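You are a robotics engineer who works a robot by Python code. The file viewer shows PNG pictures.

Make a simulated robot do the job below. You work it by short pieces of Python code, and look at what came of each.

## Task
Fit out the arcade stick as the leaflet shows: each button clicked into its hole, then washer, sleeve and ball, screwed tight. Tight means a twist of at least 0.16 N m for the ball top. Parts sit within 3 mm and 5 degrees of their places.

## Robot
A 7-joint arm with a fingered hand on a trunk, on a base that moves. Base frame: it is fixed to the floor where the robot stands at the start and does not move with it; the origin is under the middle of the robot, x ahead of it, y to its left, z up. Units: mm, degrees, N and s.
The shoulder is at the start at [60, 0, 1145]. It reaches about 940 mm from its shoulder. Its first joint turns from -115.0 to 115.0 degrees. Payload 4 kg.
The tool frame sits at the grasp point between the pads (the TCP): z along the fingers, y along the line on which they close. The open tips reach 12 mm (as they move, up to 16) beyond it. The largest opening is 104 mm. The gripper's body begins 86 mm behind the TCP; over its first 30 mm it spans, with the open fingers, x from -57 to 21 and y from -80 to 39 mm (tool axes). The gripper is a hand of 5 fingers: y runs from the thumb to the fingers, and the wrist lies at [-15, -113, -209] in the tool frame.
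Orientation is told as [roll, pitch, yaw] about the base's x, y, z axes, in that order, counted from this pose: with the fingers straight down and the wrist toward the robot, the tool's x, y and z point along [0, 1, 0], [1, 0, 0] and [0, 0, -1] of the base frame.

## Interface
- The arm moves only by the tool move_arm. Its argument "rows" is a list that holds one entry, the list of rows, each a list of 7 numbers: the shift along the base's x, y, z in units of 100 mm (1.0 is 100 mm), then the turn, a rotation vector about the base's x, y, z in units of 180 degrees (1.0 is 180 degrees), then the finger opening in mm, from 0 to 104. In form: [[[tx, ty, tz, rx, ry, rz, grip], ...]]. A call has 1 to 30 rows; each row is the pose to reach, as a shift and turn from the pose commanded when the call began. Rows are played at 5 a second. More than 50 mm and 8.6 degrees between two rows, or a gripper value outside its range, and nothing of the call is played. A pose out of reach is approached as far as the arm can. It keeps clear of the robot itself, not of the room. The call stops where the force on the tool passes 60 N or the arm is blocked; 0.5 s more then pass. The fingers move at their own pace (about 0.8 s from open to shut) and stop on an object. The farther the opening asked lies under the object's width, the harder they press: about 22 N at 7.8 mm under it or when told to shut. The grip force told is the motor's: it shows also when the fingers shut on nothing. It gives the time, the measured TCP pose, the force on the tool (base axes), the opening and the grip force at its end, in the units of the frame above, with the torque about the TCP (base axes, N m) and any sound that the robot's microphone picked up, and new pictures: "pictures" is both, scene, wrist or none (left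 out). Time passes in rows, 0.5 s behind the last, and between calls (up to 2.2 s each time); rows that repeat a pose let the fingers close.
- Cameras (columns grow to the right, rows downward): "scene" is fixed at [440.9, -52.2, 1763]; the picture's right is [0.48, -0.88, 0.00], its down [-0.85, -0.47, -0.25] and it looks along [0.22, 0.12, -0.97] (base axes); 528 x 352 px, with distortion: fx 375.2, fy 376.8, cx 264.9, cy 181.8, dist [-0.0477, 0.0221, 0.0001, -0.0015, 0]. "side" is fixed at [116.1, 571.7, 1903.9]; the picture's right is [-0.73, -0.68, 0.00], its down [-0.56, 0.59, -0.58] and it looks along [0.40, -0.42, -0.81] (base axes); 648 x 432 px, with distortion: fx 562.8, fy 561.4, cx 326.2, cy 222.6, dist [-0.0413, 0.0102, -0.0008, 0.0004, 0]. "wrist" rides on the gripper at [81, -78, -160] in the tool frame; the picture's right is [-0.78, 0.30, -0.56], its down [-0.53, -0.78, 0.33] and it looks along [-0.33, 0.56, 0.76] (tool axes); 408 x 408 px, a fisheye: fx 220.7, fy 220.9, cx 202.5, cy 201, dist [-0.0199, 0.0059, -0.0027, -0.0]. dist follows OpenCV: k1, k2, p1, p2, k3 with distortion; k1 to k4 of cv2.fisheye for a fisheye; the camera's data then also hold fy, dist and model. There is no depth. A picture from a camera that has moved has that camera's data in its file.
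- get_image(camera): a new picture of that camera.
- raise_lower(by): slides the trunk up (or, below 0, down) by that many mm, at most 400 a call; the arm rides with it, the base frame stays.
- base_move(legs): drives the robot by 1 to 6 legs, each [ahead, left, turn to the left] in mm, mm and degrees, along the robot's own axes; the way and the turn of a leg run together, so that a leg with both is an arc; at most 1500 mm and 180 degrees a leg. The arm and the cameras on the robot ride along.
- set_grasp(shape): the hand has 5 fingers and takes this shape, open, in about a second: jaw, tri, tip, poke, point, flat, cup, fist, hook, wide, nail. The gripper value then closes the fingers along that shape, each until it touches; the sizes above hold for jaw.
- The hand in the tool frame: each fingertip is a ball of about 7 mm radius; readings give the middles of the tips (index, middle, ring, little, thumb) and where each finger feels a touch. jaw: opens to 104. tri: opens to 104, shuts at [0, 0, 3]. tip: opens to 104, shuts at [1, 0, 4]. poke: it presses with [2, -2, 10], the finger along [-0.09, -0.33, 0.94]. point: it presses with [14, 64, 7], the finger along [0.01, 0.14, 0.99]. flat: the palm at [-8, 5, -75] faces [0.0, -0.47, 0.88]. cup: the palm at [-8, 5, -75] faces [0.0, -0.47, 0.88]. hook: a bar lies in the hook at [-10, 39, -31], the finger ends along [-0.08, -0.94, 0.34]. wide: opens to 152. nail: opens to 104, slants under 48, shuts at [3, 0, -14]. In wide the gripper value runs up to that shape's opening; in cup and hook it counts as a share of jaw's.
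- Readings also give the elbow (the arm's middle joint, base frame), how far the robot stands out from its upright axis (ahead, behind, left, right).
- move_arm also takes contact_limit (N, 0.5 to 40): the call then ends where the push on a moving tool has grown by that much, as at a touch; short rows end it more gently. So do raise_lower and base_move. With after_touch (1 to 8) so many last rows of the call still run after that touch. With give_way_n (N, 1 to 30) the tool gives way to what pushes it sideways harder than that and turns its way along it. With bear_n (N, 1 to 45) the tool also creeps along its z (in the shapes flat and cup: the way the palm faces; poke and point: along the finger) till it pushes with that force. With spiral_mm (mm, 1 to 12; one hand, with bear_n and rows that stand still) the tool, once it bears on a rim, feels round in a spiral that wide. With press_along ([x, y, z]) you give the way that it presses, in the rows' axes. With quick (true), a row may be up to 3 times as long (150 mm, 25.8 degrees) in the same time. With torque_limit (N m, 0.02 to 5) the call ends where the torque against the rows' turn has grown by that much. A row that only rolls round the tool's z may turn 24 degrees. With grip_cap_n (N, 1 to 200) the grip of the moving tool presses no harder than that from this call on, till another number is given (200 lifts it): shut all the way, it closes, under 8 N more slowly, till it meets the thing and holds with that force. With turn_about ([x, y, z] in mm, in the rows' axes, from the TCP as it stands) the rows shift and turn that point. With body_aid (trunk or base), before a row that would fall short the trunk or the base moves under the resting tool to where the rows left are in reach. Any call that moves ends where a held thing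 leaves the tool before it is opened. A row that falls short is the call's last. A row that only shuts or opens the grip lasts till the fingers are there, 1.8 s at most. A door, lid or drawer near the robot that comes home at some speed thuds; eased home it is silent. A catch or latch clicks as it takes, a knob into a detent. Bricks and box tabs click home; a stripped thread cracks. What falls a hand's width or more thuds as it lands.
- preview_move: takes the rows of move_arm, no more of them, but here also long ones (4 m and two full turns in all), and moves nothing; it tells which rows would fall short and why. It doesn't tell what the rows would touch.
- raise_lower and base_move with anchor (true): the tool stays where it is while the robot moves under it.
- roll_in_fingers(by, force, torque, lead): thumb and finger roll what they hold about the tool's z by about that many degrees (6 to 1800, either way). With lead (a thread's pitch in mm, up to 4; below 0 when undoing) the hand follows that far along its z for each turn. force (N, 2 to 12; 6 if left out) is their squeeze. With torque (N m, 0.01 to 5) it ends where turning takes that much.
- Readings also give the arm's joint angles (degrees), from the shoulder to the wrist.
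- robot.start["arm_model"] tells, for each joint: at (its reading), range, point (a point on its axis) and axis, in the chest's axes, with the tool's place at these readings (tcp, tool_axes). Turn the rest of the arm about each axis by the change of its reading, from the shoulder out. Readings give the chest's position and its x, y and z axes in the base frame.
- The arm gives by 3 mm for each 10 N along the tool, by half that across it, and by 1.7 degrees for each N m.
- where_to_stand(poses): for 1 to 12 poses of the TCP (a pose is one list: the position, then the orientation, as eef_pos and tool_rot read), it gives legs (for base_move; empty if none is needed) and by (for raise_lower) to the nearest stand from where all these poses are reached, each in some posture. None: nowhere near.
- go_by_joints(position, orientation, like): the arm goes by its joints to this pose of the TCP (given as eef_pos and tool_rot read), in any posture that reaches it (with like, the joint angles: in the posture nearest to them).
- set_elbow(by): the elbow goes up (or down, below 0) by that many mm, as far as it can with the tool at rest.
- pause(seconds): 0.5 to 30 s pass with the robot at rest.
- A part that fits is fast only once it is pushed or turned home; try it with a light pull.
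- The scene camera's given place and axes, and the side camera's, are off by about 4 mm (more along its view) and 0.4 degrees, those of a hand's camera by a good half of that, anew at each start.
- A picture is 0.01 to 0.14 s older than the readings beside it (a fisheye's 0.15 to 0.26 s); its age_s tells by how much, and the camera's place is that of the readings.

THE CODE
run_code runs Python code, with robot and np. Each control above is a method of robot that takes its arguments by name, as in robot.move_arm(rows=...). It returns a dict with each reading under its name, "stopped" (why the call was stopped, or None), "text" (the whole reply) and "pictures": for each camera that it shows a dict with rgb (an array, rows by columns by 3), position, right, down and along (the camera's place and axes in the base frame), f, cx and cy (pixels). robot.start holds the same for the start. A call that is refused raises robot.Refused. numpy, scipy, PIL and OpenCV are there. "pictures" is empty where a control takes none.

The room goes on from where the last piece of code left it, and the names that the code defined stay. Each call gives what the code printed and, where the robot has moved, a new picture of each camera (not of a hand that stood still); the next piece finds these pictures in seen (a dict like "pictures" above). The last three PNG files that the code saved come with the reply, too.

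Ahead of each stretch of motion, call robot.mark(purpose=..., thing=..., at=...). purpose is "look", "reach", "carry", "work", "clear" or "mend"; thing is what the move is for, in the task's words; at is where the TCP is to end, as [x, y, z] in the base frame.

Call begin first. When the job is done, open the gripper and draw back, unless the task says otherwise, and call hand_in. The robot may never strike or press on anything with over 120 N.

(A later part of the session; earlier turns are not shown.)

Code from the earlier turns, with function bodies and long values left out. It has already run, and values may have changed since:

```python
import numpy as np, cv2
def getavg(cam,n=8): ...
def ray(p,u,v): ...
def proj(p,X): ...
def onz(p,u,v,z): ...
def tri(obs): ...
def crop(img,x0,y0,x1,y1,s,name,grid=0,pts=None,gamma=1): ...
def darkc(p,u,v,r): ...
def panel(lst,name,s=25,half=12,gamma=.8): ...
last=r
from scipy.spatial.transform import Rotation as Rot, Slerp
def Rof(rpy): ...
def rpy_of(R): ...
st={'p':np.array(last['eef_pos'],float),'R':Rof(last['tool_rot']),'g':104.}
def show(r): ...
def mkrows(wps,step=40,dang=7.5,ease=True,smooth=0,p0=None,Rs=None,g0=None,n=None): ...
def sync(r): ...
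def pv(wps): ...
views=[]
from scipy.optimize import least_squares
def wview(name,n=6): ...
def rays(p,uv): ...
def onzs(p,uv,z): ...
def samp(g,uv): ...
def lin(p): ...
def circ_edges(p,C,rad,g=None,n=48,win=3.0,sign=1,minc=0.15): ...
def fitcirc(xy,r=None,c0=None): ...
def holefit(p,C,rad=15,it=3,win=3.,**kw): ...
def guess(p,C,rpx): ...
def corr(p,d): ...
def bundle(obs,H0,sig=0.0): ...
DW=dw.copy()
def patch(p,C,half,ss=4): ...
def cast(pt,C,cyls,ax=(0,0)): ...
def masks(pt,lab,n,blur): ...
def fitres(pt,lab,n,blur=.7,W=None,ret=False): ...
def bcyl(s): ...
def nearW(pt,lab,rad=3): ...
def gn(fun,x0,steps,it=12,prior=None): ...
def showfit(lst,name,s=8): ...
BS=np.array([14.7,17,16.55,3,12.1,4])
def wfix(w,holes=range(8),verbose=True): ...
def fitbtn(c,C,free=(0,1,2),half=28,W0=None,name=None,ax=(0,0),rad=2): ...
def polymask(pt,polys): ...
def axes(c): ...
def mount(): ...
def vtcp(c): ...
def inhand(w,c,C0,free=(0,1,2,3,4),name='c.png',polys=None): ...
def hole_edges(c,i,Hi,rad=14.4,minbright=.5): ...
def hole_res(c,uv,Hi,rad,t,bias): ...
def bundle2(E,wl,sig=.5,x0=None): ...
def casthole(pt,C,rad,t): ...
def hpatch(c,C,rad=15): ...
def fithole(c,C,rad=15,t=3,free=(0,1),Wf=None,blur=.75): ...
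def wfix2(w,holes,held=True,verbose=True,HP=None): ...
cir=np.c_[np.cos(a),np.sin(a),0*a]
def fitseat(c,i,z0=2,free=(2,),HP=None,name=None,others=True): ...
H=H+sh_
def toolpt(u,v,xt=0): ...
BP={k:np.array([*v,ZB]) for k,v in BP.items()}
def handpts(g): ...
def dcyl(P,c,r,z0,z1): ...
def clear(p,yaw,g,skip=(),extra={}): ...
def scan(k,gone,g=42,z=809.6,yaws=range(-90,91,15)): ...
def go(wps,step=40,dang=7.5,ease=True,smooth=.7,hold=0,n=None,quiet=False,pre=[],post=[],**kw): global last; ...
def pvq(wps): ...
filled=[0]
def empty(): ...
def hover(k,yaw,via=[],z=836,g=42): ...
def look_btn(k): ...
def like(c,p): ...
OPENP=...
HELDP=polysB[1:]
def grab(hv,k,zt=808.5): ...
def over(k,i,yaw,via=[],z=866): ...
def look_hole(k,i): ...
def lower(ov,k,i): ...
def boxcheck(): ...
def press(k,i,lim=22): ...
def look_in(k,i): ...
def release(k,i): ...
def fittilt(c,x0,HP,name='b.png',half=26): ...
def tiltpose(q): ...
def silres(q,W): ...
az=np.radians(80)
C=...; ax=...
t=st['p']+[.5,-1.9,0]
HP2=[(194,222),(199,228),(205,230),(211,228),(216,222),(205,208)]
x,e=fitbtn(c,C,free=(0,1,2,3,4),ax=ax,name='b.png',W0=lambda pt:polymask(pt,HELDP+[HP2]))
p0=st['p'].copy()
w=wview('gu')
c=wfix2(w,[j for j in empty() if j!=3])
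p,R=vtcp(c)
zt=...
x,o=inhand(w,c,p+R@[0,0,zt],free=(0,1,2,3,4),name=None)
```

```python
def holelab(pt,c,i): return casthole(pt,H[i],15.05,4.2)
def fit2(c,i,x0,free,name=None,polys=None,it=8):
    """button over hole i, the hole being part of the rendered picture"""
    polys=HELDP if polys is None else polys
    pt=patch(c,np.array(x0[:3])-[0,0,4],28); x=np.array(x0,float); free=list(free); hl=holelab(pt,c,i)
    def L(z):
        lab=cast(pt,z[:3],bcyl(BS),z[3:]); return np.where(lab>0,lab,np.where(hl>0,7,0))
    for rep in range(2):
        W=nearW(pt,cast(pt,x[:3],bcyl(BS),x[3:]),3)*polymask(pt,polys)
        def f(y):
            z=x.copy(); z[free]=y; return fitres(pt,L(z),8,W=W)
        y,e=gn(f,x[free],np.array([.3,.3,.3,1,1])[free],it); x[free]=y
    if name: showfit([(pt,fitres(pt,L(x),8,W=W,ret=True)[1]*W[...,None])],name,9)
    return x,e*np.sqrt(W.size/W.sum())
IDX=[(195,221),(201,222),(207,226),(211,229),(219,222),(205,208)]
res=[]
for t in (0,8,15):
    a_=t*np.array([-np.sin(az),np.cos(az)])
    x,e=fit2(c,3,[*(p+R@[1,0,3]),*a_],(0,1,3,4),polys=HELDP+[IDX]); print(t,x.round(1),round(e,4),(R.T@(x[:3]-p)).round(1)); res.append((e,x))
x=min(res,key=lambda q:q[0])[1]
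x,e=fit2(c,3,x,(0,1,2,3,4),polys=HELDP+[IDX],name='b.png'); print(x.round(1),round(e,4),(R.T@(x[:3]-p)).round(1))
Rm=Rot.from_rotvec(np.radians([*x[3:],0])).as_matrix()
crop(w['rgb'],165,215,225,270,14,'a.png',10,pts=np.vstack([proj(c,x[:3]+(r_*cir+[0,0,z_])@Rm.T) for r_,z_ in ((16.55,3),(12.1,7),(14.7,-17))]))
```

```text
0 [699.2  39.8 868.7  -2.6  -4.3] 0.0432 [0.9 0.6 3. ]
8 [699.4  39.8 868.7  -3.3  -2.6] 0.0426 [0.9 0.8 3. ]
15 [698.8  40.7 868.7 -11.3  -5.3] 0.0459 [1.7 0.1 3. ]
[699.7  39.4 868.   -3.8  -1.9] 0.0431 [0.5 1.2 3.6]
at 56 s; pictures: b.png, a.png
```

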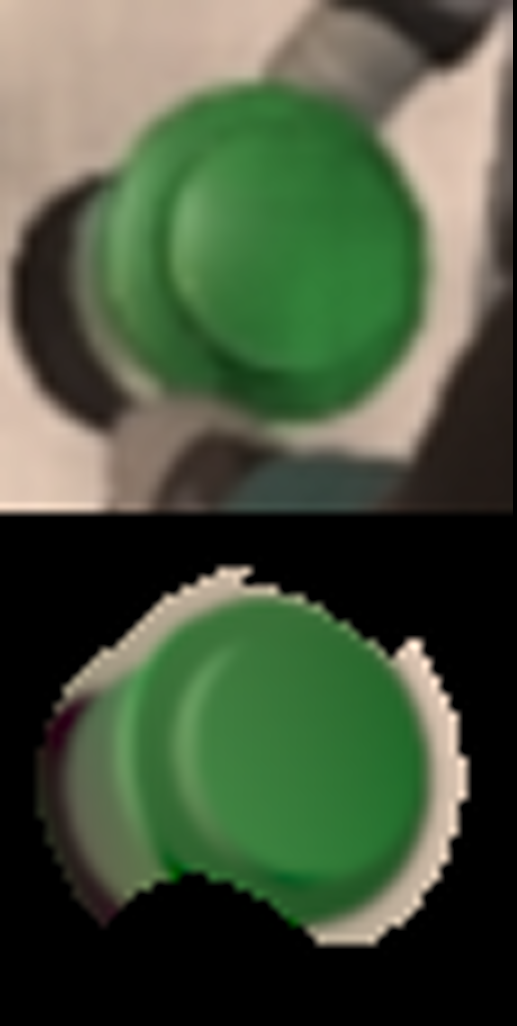

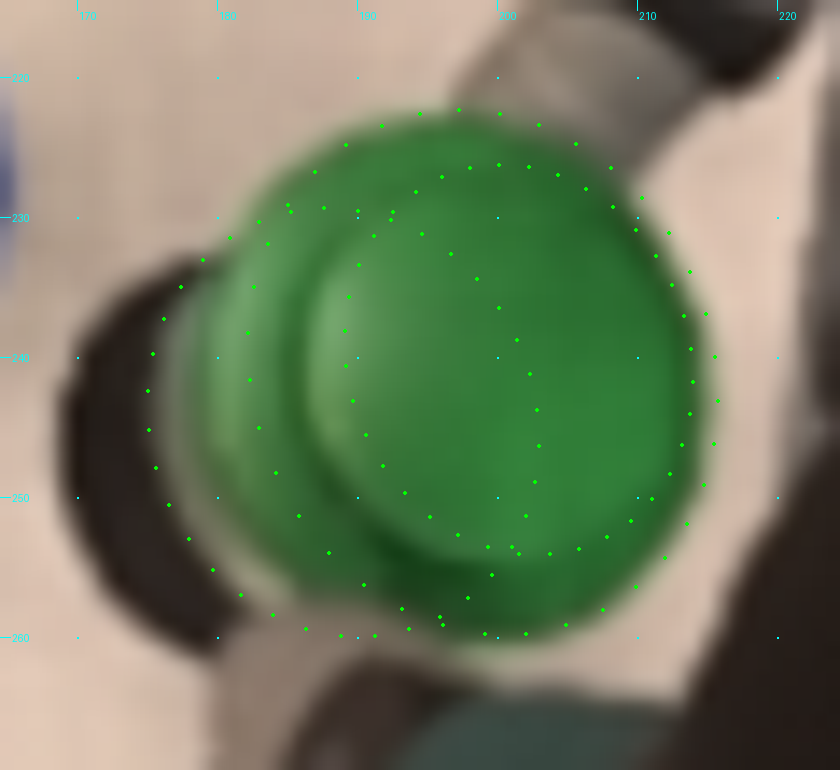

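```python
def cirres(c,uv,x,rad,zs):
    Rm=Rot.from_rotvec(np.radians([x[3],x[4],0])).as_matrix(); o=Rm.T@(c['position']-x[:3]); d=rays(c,uv)@Rm
    out=[]
    for z in zs:
        s=(z-o[2])/d[:,2]; out.append(np.linalg.norm(o[:2]+d[:,:2]*s[:,None],axis=1)-rad)
    return np.min(out,0)
def outline_fit(c,fl,pl,bd,x0,zt=None,p=None,R=None,hb=17):
    def f(x):
        r=[cirres(c,fl,x,16.55,np.linspace(0,3,4)),cirres(c,pl,x,12.1,[6.5]),cirres(c,bd,x,14.7,[-hb])]
        if zt is not None: r.append([((R.T@(x[:3]-p))[2]-zt)*.3])
        return np.concatenate(r)
    s=least_squares(f,x0); return s.x,s.fun
fl=[(178.4,242),(181.8,229),(187,224.6),(196,222.6),(214.8,243),(212.3,233),(211,254),(199,260.4),(181,253),(185.5,257)]
pl=[(186.5,240),(188,232),(189,249),(197,254.5)]
bd=[(175.6,243),(177,236),(178,253),(182,257.5)]
xo,fn=outline_fit(c,fl,pl,bd,[*(p+R@[1,0,3]),-10,2],3,p,R); print(xo.round(1),fn.round(1),(R.T@(xo[:3]-p)).round(1))
Rm=Rot.from_rotvec(np.radians([*xo[3:],0])).as_matrix(); print('bottom centre - hole',(xo[:3]+Rm@[0,0,-17]-H[3]).round(1))
crop(w['rgb'],165,215,225,270,14,'a.png',10,pts=np.vstack([proj(c,xo[:3]+(r_*cir+[0,0,z_])@Rm.T) for r_,z_ in ((16.55,0),(16.55,3),(12.1,6.5),(14.7,-17))]))
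wg=[v for v in views if v['name']=='green2o'][0]; cg=wfix2(wg,[1,4,5,6,7],verbose=False); pg,Rg_=vtcp(cg); Cg=pg+Rg_@[-.6,-1.1,-2.7]
crop(wg['rgb'],165,215,225,270,14,'b.png',10,pts=np.vstack([proj(cg,Cg+(r_*cir+[0,0,z_])) for r_,z_ in ((16.55,0),(16.55,3),(12.1,6.5),(14.7,-17))]))
```

```text
[698.8  41.  868.2 -10.4  -5. ] [-0.2  0.4  0.4 -0.  -0.2 -0.3 -0.2 -0.1  0.9  0.4 -0.9 -0.1 -0.3 -0.
 -0.7  0.  -0.2  0.1  0.2] [2.  0.1 3.5]
bottom centre - hole [ 2.3 -2.3 10.9]
at 56 s; pictures: a.png, b.png
```

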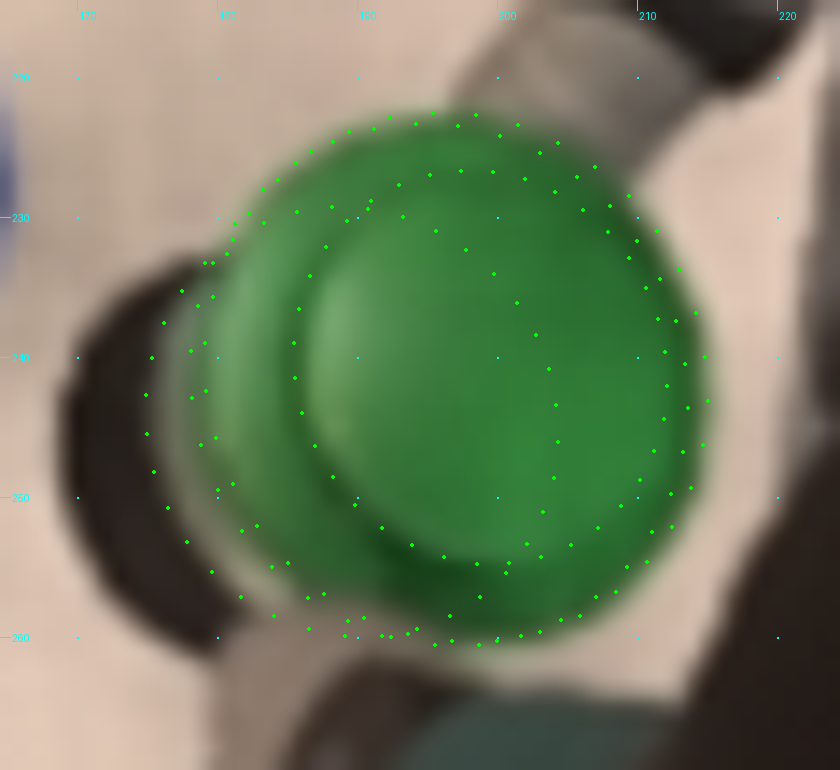

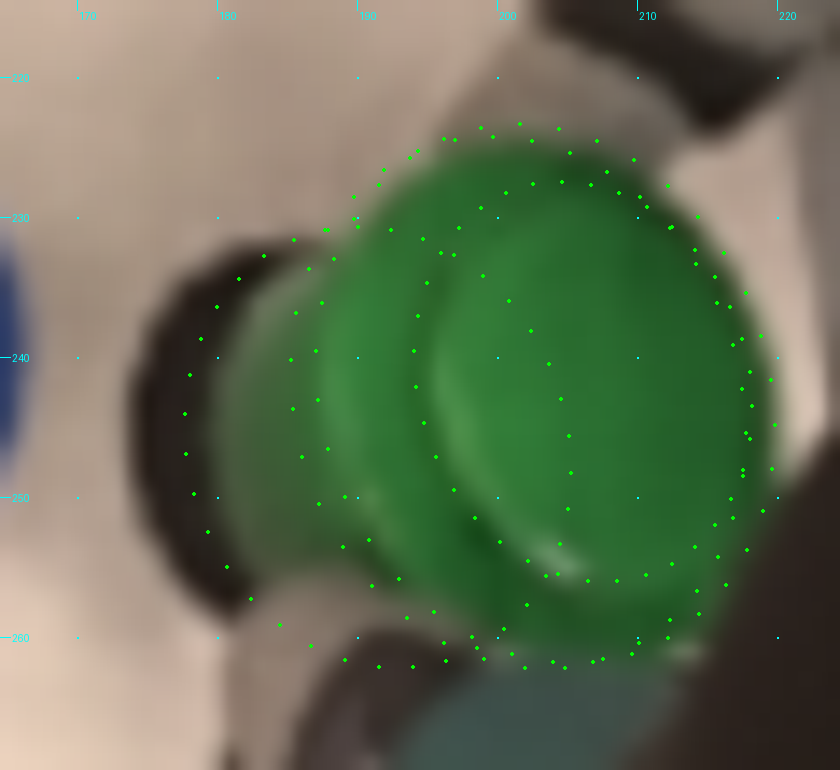

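```python
bt=R.T@(xo[:3]+Rm@[0,0,-17]-p); ft=R.T@(xo[:3]-p); print(bt,ft)
Rn=Rot.from_rotvec(np.radians([10.5,4,0])).as_matrix()@st['R']
tgt=H[3]+[0,0,3]-Rn@bt; off=st['p']-p
r=go([(tgt+off,Rn,None)],n=4)
w=wview('gv'); c=wfix2(w,[j for j in empty() if j!=3]); p,R=vtcp(c); print(p.round(1),rpy_of(R).round(1),'bottom-hole',(p+R@bt-H[3]).round(1))
Rb=R@(vtcp(wfix2(views[-2],[1,4,5,6,7],verbose=False))[1]).T@Rm
crop(w['rgb'],165,215,225,270,14,'a.png',10,pts=np.vstack([proj(c,p+R@ft+(r_*cir+[0,0,z_])@Rb.T) for r_,z_ in ((16.55,3),(14.7,-17))]+[proj(c,H[3]+15.05*cir)]))
crop(w['rgb'],165,215,225,270,14,'b.png',10)
```

```text
[-0.78521173  2.09466283 20.16411255] [1.98217739 0.06987703 3.51353298]
stop: None | pos [698.1, 37.8, 863.1] rot [9.7, 6.0, -9.5] F [0.0, 0.3, -0.1] M [-0.01, 0.01, -0.01] open 30.0 gf 4.4 t 56.9
   > touch: [[-0.4, 17.5, 1.8], -, -, -, [-0.2, -16.5, 1.4]]
   > joints allow a turn about the tool's z of: [20.0, -140.0]
   tips [-0.1, 21.4, 3.9] [0.7, -21.7, 2.3] q [-28.6, 55.5, -46.0, 114.8, 117.1, 38.2, -88.1]
   cmd [697.4  39.1 865.1] [ 9.7  5.7 -9.5] rows 4
  hole 1 [2.09 1.98] 0.022 1.0
  hole 4 [1.43 2.17] 0.033 1.0
  hole 5 [1.53 1.71] 0.024 1.0
  hole 6 [1.65 1.47] 0.022 1.0
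  hole 7 [1.74 1.16] 0.019 0.71
wfix2 5 [ 0.37  2.2   1.23 -0.08  0.07  0.02] 1.1
[697.5  37.8 863.1] [ 9.6  6.1 -9.5] bottom-hole [-0.1  0.1  2.4]
at 57 s; pictures: scene, wrist, side, a.png, b.png
```

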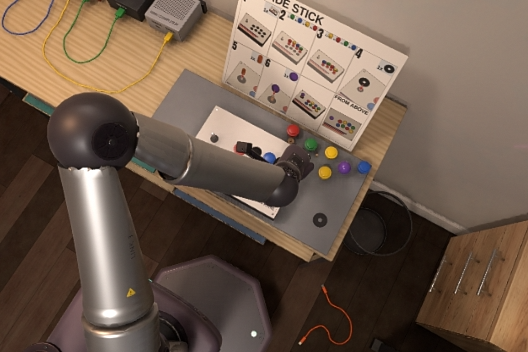

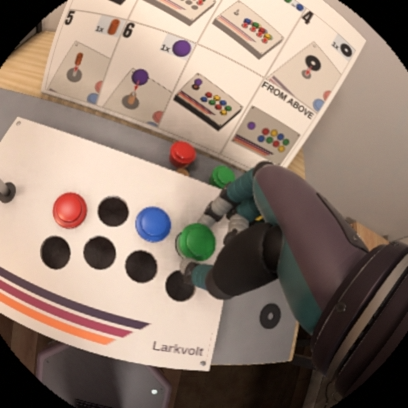

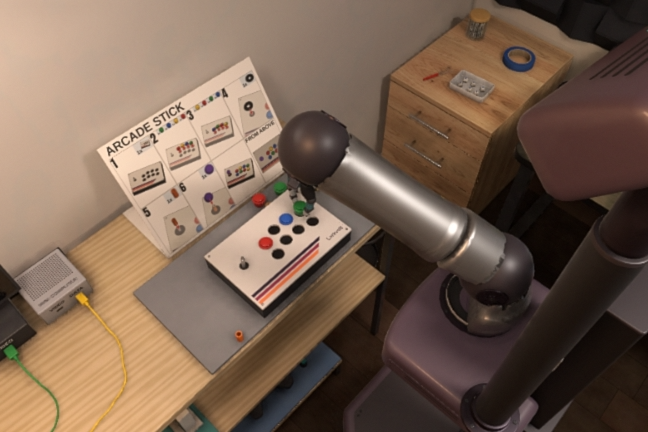

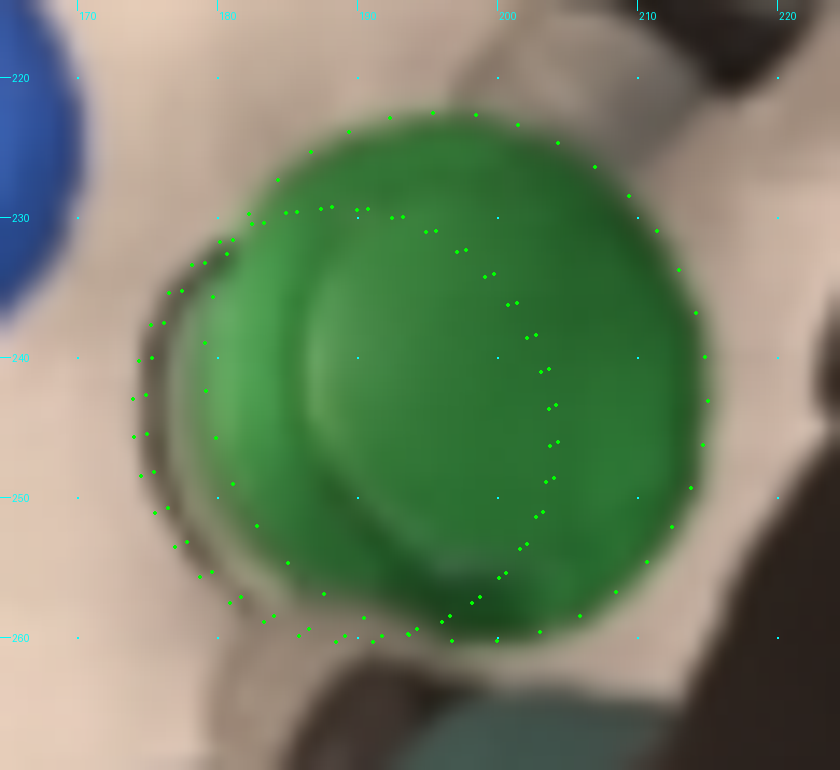

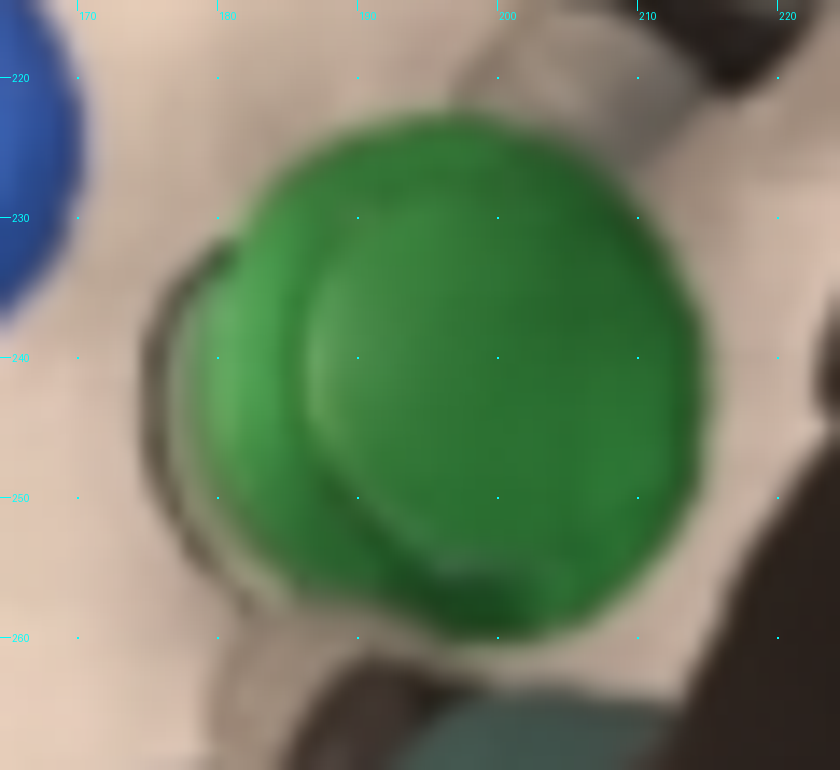

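```python
t=st['p']+[.4,.6,0]
r=go([(t+[0,0,-2],None,None),(t+[0,0,-15],None,None)],step=3,smooth=0,ease=False,contact_limit=3.5)
w=wview('gw'); c=wfix2(w,[j for j in empty() if j!=3],verbose=False); p,R=vtcp(c); print(p.round(1),rpy_of(R).round(1),'bottom-hole',(p+R@bt-H[3]).round(1))
crop(w['rgb'],165,215,225,270,10,'a.png',10)
```

```text
stop: stopped in row 6: the force on the tool changed by as much as was asked; the commanded pose now lies on the row's line, as far along as the tool got | pos [698.6, 37.9, 856.7] rot [9.6, 5.9, -9.5] F [1.5, -0.4, 0.7] M [-0.01, -0.07, -0.02] open 29.5 gf 9.4 t 58.6
   > touch: [[0.0, 17.0, 2.8], -, -, -, [-0.2, -14.0, 2.0]]
   > joints allow a turn about the tool's z of: [20.0, -140.0]
   > stopped in row 6: the force on the tool changed by as much as was asked; the commanded pose now lies on the row's line, as far along as the tool got
   tips [-0.1, 21.4, 3.9] [-0.3, -21.0, 1.5] q [-28.5, 56.9, -45.5, 114.4, 119.0, 38.5, -89.2]
   cmd [697.8  39.7 856.7] [ 9.7  5.7 -9.5] rows 6
[698.3  38.5 854.5] [ 9.7  5.9 -9.6] bottom-hole [ 0.7  0.8 -6.3]
at 59 s; pictures: scene, wrist, side, a.png
```

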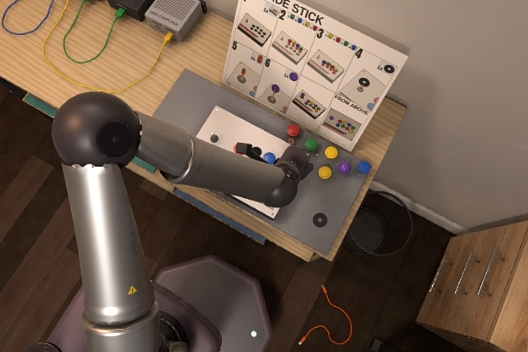

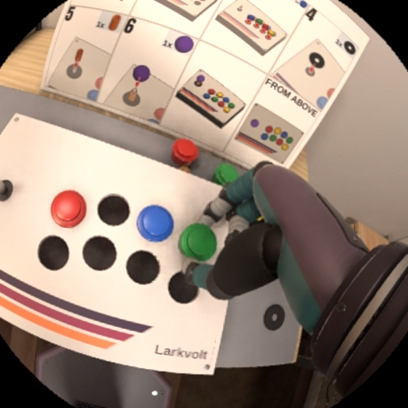

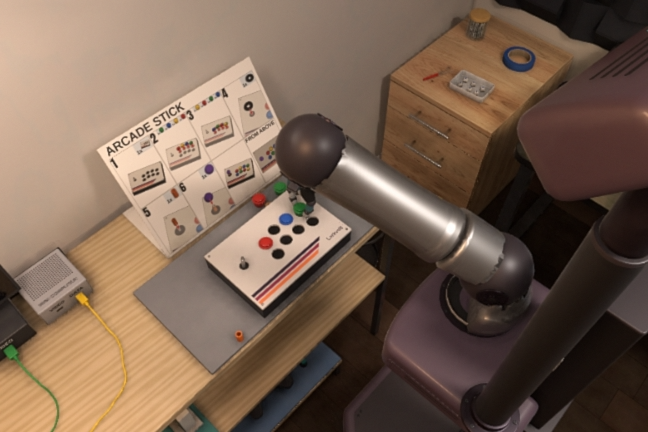

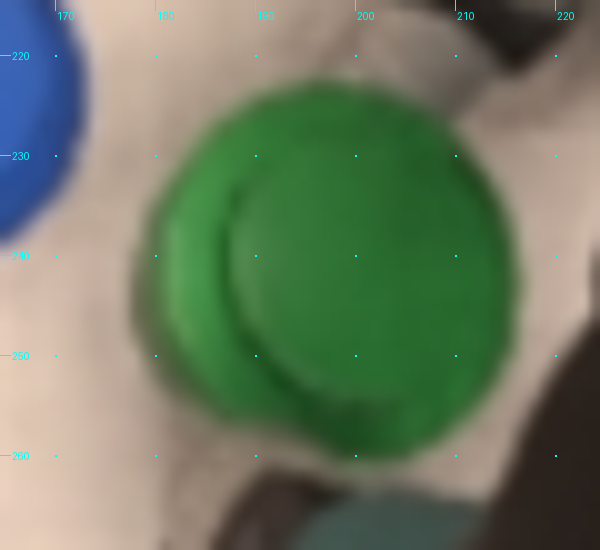

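```python
def release(k,i,R=None):
    p=st['p'].copy()
    go([([p[0],p[1],868],R,38)],pre=[38],n=2 if R is None else 3,ease=False,smooth=0)
    w=wview(k+'r'); c=wfix2(w,[j for j in empty() if j!=i],verbose=False,HP=OPENP); 
    s=fitseat(c,i,HP=OPENP); print('seat',s,fitseat(c,i,free=(0,1,2),HP=OPENP),'vtcp',vtcp(c)[0].round(1))
    crop(w['rgb'],150,205,240,285,7,'a.png',10,gamma=.9,pts=proj(c,H[i]+16.55*cir[::2]))
    return w,c,vtcp(c)[0],s
rv=release('green2',3,[0,0,-10])
```

```text
stop: None | pos [697.5, 38.4, 868.0] rot [0.0, 0.0, -9.9] F [-0.4, 0.8, 0.4] M [-0.01, 0.0, -0.01] open 38.7 gf 0.1 t 60.4
   > joints allow a turn about the tool's z of: [340.0, -220.0]
   tips [0.0, 25.8, 3.9] [0.3, -26.4, 2.9] q [-39.5, 58.6, -51.1, 118.5, 132.2, 32.6, -98.3]
   cmd [697.8  39.7 868. ] [  0.   0. -10.] rows 4
seat (array([0.  , 0.  , 2.87]), 0.039) (array([-1.48,  0.35,  5.29]), 0.04) vtcp [697.   39.  865.7]
at 60 s; pictures: scene, wrist, side, a.png
```

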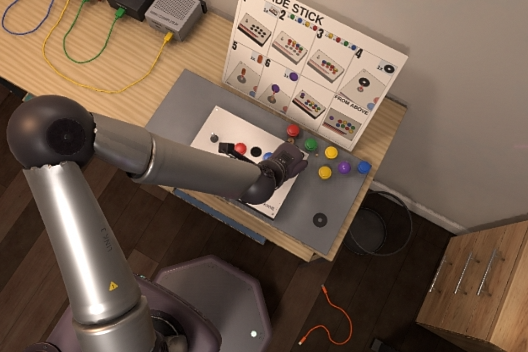

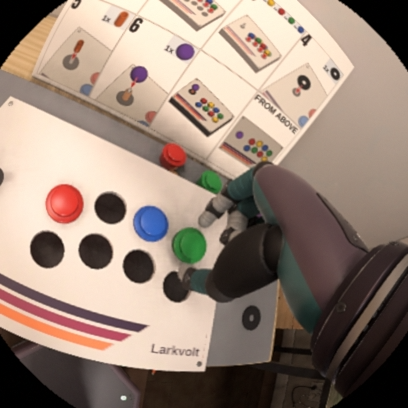

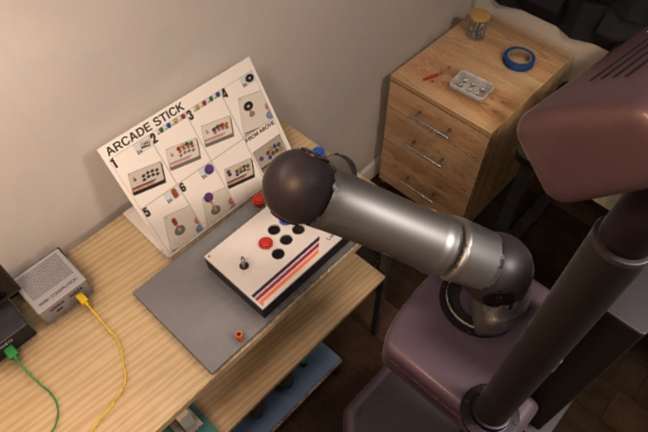

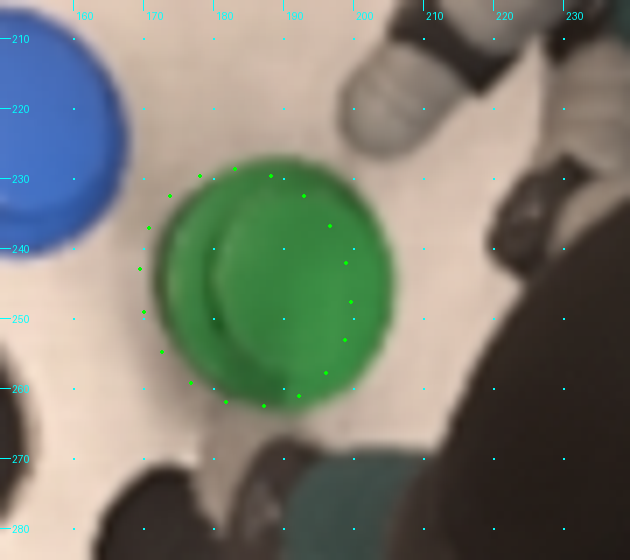

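```python
def push(rv,k,i,lim=22):
    robot.mark(purpose='work',thing=k[:-1].replace('yel','yellow')+' button',at=[float(v) for v in (*H[i,:2].round(),858)])
    w,c,p,s=rv; d=H[i]-p; t=st['p']+[d[0],d[1],0]-1.0*st['R'][:,1]*[1,1,0]; z0=st['p'][2]+867.5-p[2]
    go([([t[0],t[1],z0],None,30)],n=1,post=[3],quiet=True)
    r=go([([t[0],t[1],843],None,3)],step=3,ease=False,contact_limit=lim)
    if i not in filled: filled.append(i)
    BP.pop(k,None)
    w=wview(k+'p'); c=wfix2(w,empty(),verbose=False) if empty() else corr(w,DW); print('vtcp',vtcp(c)[0].round(1))
    return w,c,vtcp(c)[0],'snap' in r['text']
pv_=push(rv,'green2',3); print(pv_[3])
```

```text
stop: stopped in row 8: the force on the tool changed by as much as was asked; the commanded pose now lies on the row's line, as far along as the tool got | pos [701.0, 39.6, 861.2] rot [0.4, -0.9, -10.1] F [-1.8, 2.1, 8.1] M [0.0, 0.12, -0.03] open 0.0 gf 0.0 t 64.6
   > touch: [-, -, -, -, [-1.2, -13.8, 12.2]]
   > joints allow a turn about the tool's z of: [340.0, -220.0]
   > heard: snap
   > stopped in row 8: the force on the tool changed by as much as was asked; the commanded pose now lies on the row's line, as far along as the tool got
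   tips [0.1, 11.4, 6.0] [-0.4, -9.4, 3.1] q [-39.9, 60.3, -51.3, 118.1, 134.7, 33.9, -98.8]
   cmd [697.9  41.2 861.2] [  0.   0. -10.] rows 9
vtcp [700.5  40.1 861.3]
True
at 65 s; pictures: scene, wrist, side
```

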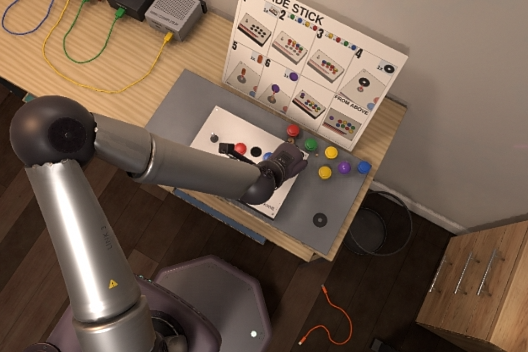

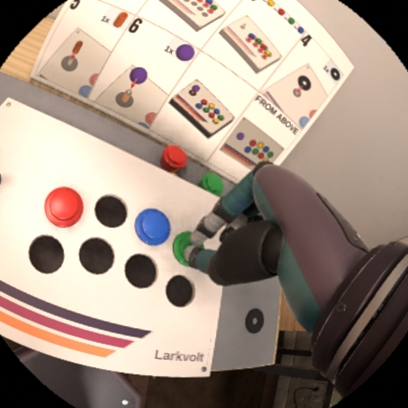

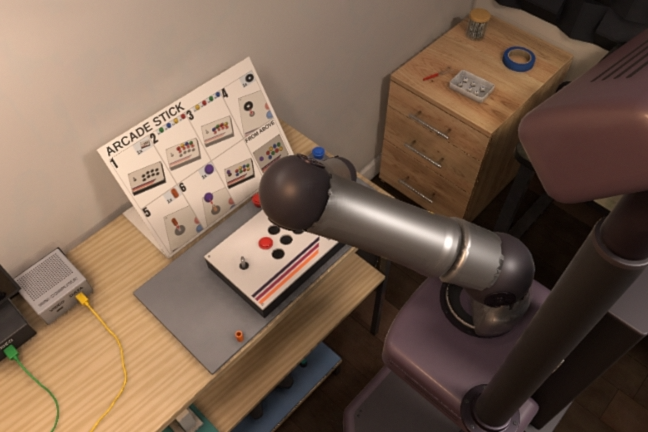

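```python
def tug(i,name,p=None,off=None,yaw=None,far=False):
    robot.mark(purpose='work',thing=name+' button',at=[float(v) for v in (*H[i,:2].round(),858)])
    t=H[i]+off; q=st['p']
    if far: go([([q[0],q[1],868+off[2]],None,None),([t[0],t[1],868+off[2]],None if yaw is None else [0,0,yaw],33),([t[0],t[1],855.8+off[2]],None,33)],step=20,smooth=.4,post=[15],grip_cap_n=8,quiet=True)
    else:
        rows,_,_,_=mkrows([([t[0],t[1],865+off[2]],None,None)],n=1)
        rows2,pp,RR,_=mkrows([([t[0],t[1],855.8+off[2]],None,33)],n=1)
        rows=[rows[0][:6]+[10.],rows[0][:6]+[33.],rows2[0],rows2[0][:6]+[15.]]
        r=robot.move_arm(rows=[rows],grip_cap_n=8); globals()['last']=r; st['p']=pp; st['g']=15.
    show(last); w0=wview('tug0'); F0=last['contact_force'][2]
    r=go([(st['p']+[0,0,4.5],None,None)],n=3,ease=False,hold=1,contact_limit=5)
    w1=wview('tug1'); panel([(w0,194,243),(w1,194,243)],'a.png',9,30)
    return r
r=tug(3,'green',off=np.array([0,1,0.5]))
```

```text
stop: None | pos [702.1, 38.7, 855.8] rot [0.3, -0.7, -10.1] F [-1.2, -0.2, 1.2] M [0.0, 0.05, 0.0] open 21.8 gf 4.6 t 67.3
   > touch: [[0.3, 10.9, 5.1], -, -, -, [-0.3, -13.2, 6.2]]
   > joints allow a turn about the tool's z of: [340.0, -220.0]
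   tips [1.0, 16.9, 3.5] [-0.4, -18.1, 3.5] q [-39.9, 61.5, -51.1, 117.8, 135.7, 34.2, -99.0]
stop: stopped in row 4: the held thing left the tool; the commanded pose is now the measured one | pos [700.7, 38.7, 859.8] rot [0.3, -0.7, -10.2] F [-2.3, 0.9, -0.4] M [0.0, 0.0, 0.01] open 17.0 gf 8.2 t 68.8
   > touch: [-, -, -, -, [-4.0, -11.9, 10.6]]
   > joints allow a turn about the tool's z of: [340.0, -220.0]
   > stopped in row 4: the held thing left the tool; the commanded pose is now the measured one
   tips [1.7, 8.0, 0.8] [1.2, -10.5, 2.4] q [-40.0, 60.8, -51.3, 118.0, 134.9, 33.9, -98.7]
   cmd [698.   41.2 859.8] [  0.   0. -10.] rows 4
at 69 s; pictures: scene, wrist, side, a.png
```

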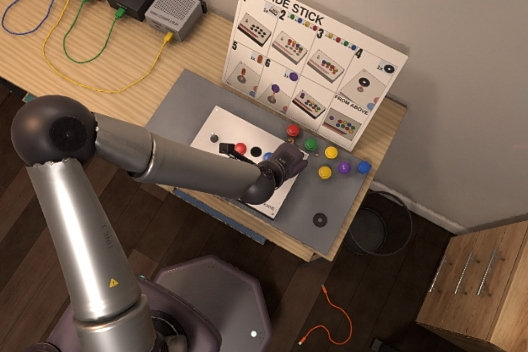

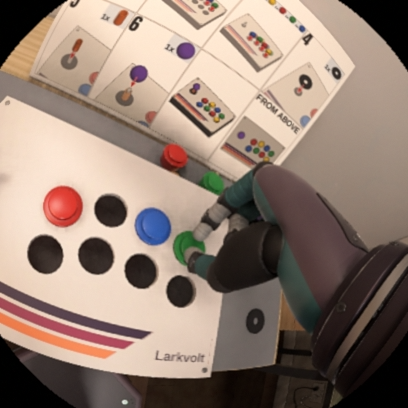

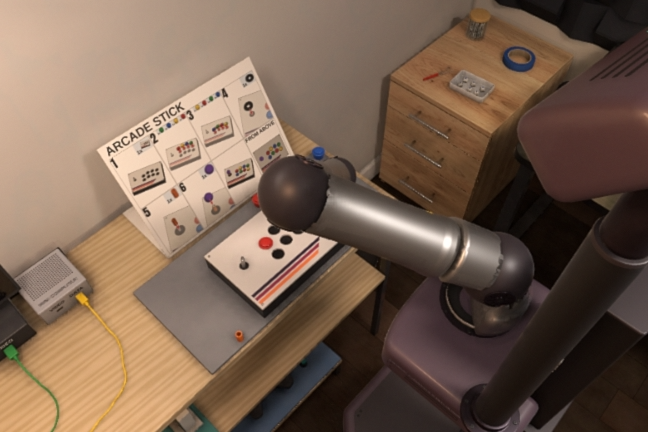

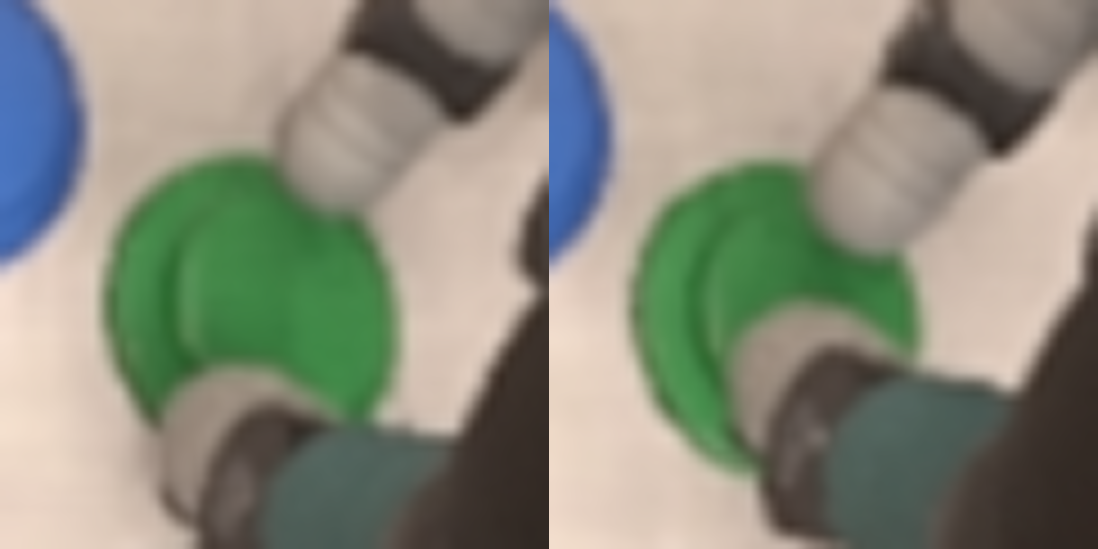

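```python
_go=go
def go(wps,**kw):
    q=kw.pop('quiet',False); r=_go(wps,quiet=True,**kw)
    if r.get('stopped'): sync(r)
    if not q: show(r); print('   cmd',st['p'].round(1),rpy_of(st['R']).round(1))
    return r
def show(r):
    print('pos',r['eef_pos'],'rot',r['tool_rot'],'F',r['contact_force'],'M',r['moment'],'open',r['opening'],'gf',r['grip_force'],'t',r['clock'],'q',r['joint angles'])
    known=('clock','eef_pos','tool_rot','contact_force','moment','opening','grip_force','shape','fingertips','joint angles','elbow','trunk travel','robot x','stands out','chest','joints allow')
    for l in r['text'].split('\n'):
        if not l.startswith(known): print('   >',l[:170])
def play(poses,**kw):
    """poses: list of (pos, R, grip), one row each"""
    global last
    rows=[[*((np.array(p,float)-st['p'])/100),*(Rot.from_matrix(R@st['R'].T).as_rotvec()/np.pi),g] for p,R,g in poses]
    r=robot.move_arm(rows=[[[float(v) for v in x] for x in rows]],**kw); last=r; st['g']=float(poses[-1][2])
    if r.get('stopped') or 'bear_n' in kw or 'give_way_n' in kw: sync(r)
    else: st['p']=np.array(poses[-1][0],float); st['R']=poses[-1][1]
    return r
def tug(i,name,yaw):
    robot.mark(purpose='work',thing=name+' button',at=[float(v) for v in (*H[i,:2].round(),858)])
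    q=st['p']; R=Rof([0,0,yaw]); t=H[i]+[0,0.6,0]; d=np.linalg.norm(t[:2]-q[:2])
    Rh=Slerp([0,1],Rot.from_matrix([st['R'],R]))([.5]).as_matrix()[0]
    if d>10:
        n=int(np.ceil(d/22)); ps=[([q[0],q[1],866],st['R'],max(st['g'],12))]+[([*(q[:2]+(t[:2]-q[:2])*k/n),868],Rh if k==1 else R,33) for k in range(1,n+1)]
    else: ps=[([t[0],t[1],865.5],Rh,12),([t[0],t[1],865.5],R,12),([t[0],t[1],865.5],R,33)]
    ps+=[([t[0],t[1],856.2],R,33),([t[0],t[1],856.2],R,33),([t[0],t[1],856.2],R,15)]
    show(play(ps,grip_cap_n=10)); w0=wview('tug0')
    r=go([(st['p']+[0,0,4.5],None,None)],n=3,ease=False,hold=1,contact_limit=5)
    w1=wview('tug1'); panel([(w0,194,243),(w1,194,243)],'tug%d.png'%i,8,30)
    return r
sync(last)
r=tug(2,'blue',-10)
```

```text
pos [707.3, 79.7, 858.7] rot [0.0, -0.4, -10.1] F [1.3, 0.0, 3.3] M [-0.03, -0.02, -0.03] open 17.5 gf 4.3 t 71.3 q [-45.0, 60.1, -49.7, 116.7, 135.3, 28.2, -94.9]
   > mean force: [0.36, -0.1, 0.69]
   > touch: [[-0.4, 14.1, 7.4], -, -, -, [0.0, -10.2, 8.6]]
pos [706.7, 78.7, 860.5] rot [-0.1, -0.3, -10.1] F [-0.7, -0.6, 2.2] M [0.0, -0.04, 0.02] open 13.7 gf 0.1 t 73.2 q [-45.0, 59.6, -49.7, 116.7, 134.7, 27.8, -94.7]
   > touch: [[0.9, 13.7, 10.5], -, -, -, -]
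   > stopped in row 4: the held thing left the tool; the commanded pose is now the measured one
   cmd [706.7  78.7 860.5] [ -0.1  -0.3 -10.1]
at 73 s; pictures: scene, wrist, side, tug2.png
```

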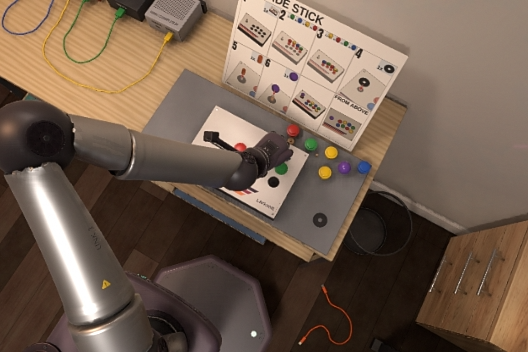

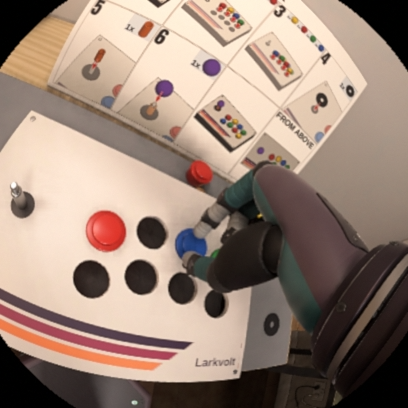

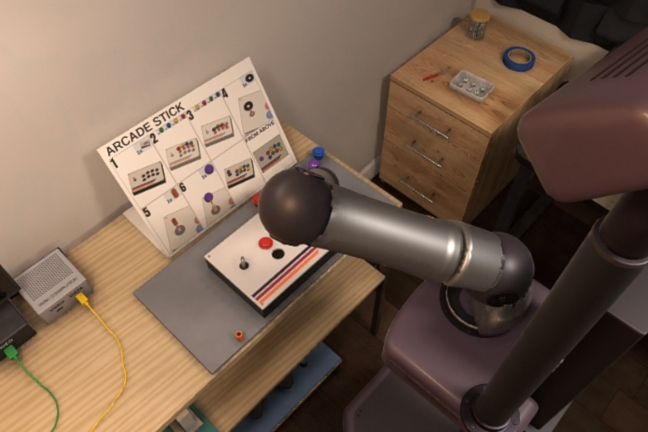

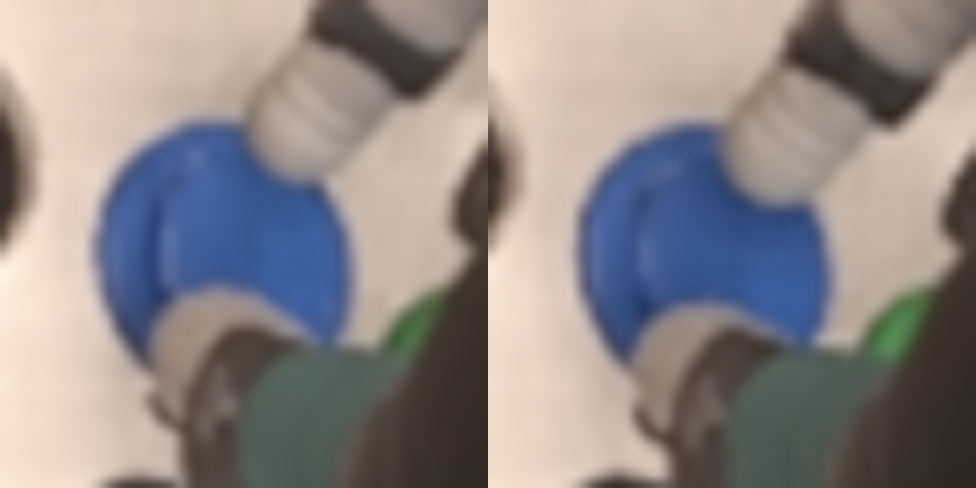

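```python
BP['yel1'][:2]=[812.3,-52.7]; BP['yel2'][:2]=[754.4,-62.8]; BP['blue1'][:2]=[818.5,-147.2]
print(clear([*BP['yel1'][:2],809.6],-30,41,skip=['yel1']))
hv=hover('yel1',-30,g=41)
```

```text
(9.1, 'leaf')
preview: every row is in reach
pos [813.7, -51.3, 835.2] rot [0.1, 0.0, -30.3] F [0.2, -0.3, 1.1] M [0.0, 0.0, 0.04] open 39.2 gf 0.1 t 75.3 q [-15.7, 62.8, -34.3, 91.3, 101.6, 8.9, -61.5]
   cmd [812.3 -52.7 836. ] [  0.   0. -30.]
btn [812.4 -54.3 808.7] 0.021 plan [812.3 -52.7 808.7] vtcp [811.8 -52.3 834.8] [  0.09   0.05 -30.35] raw [811.8 -52.3 834.8] eef [813.7 -51.3 835.2] cmd [812.3 -52.7 836. ]
at 75 s; pictures: scene, wrist, side, b.png, a.png
```

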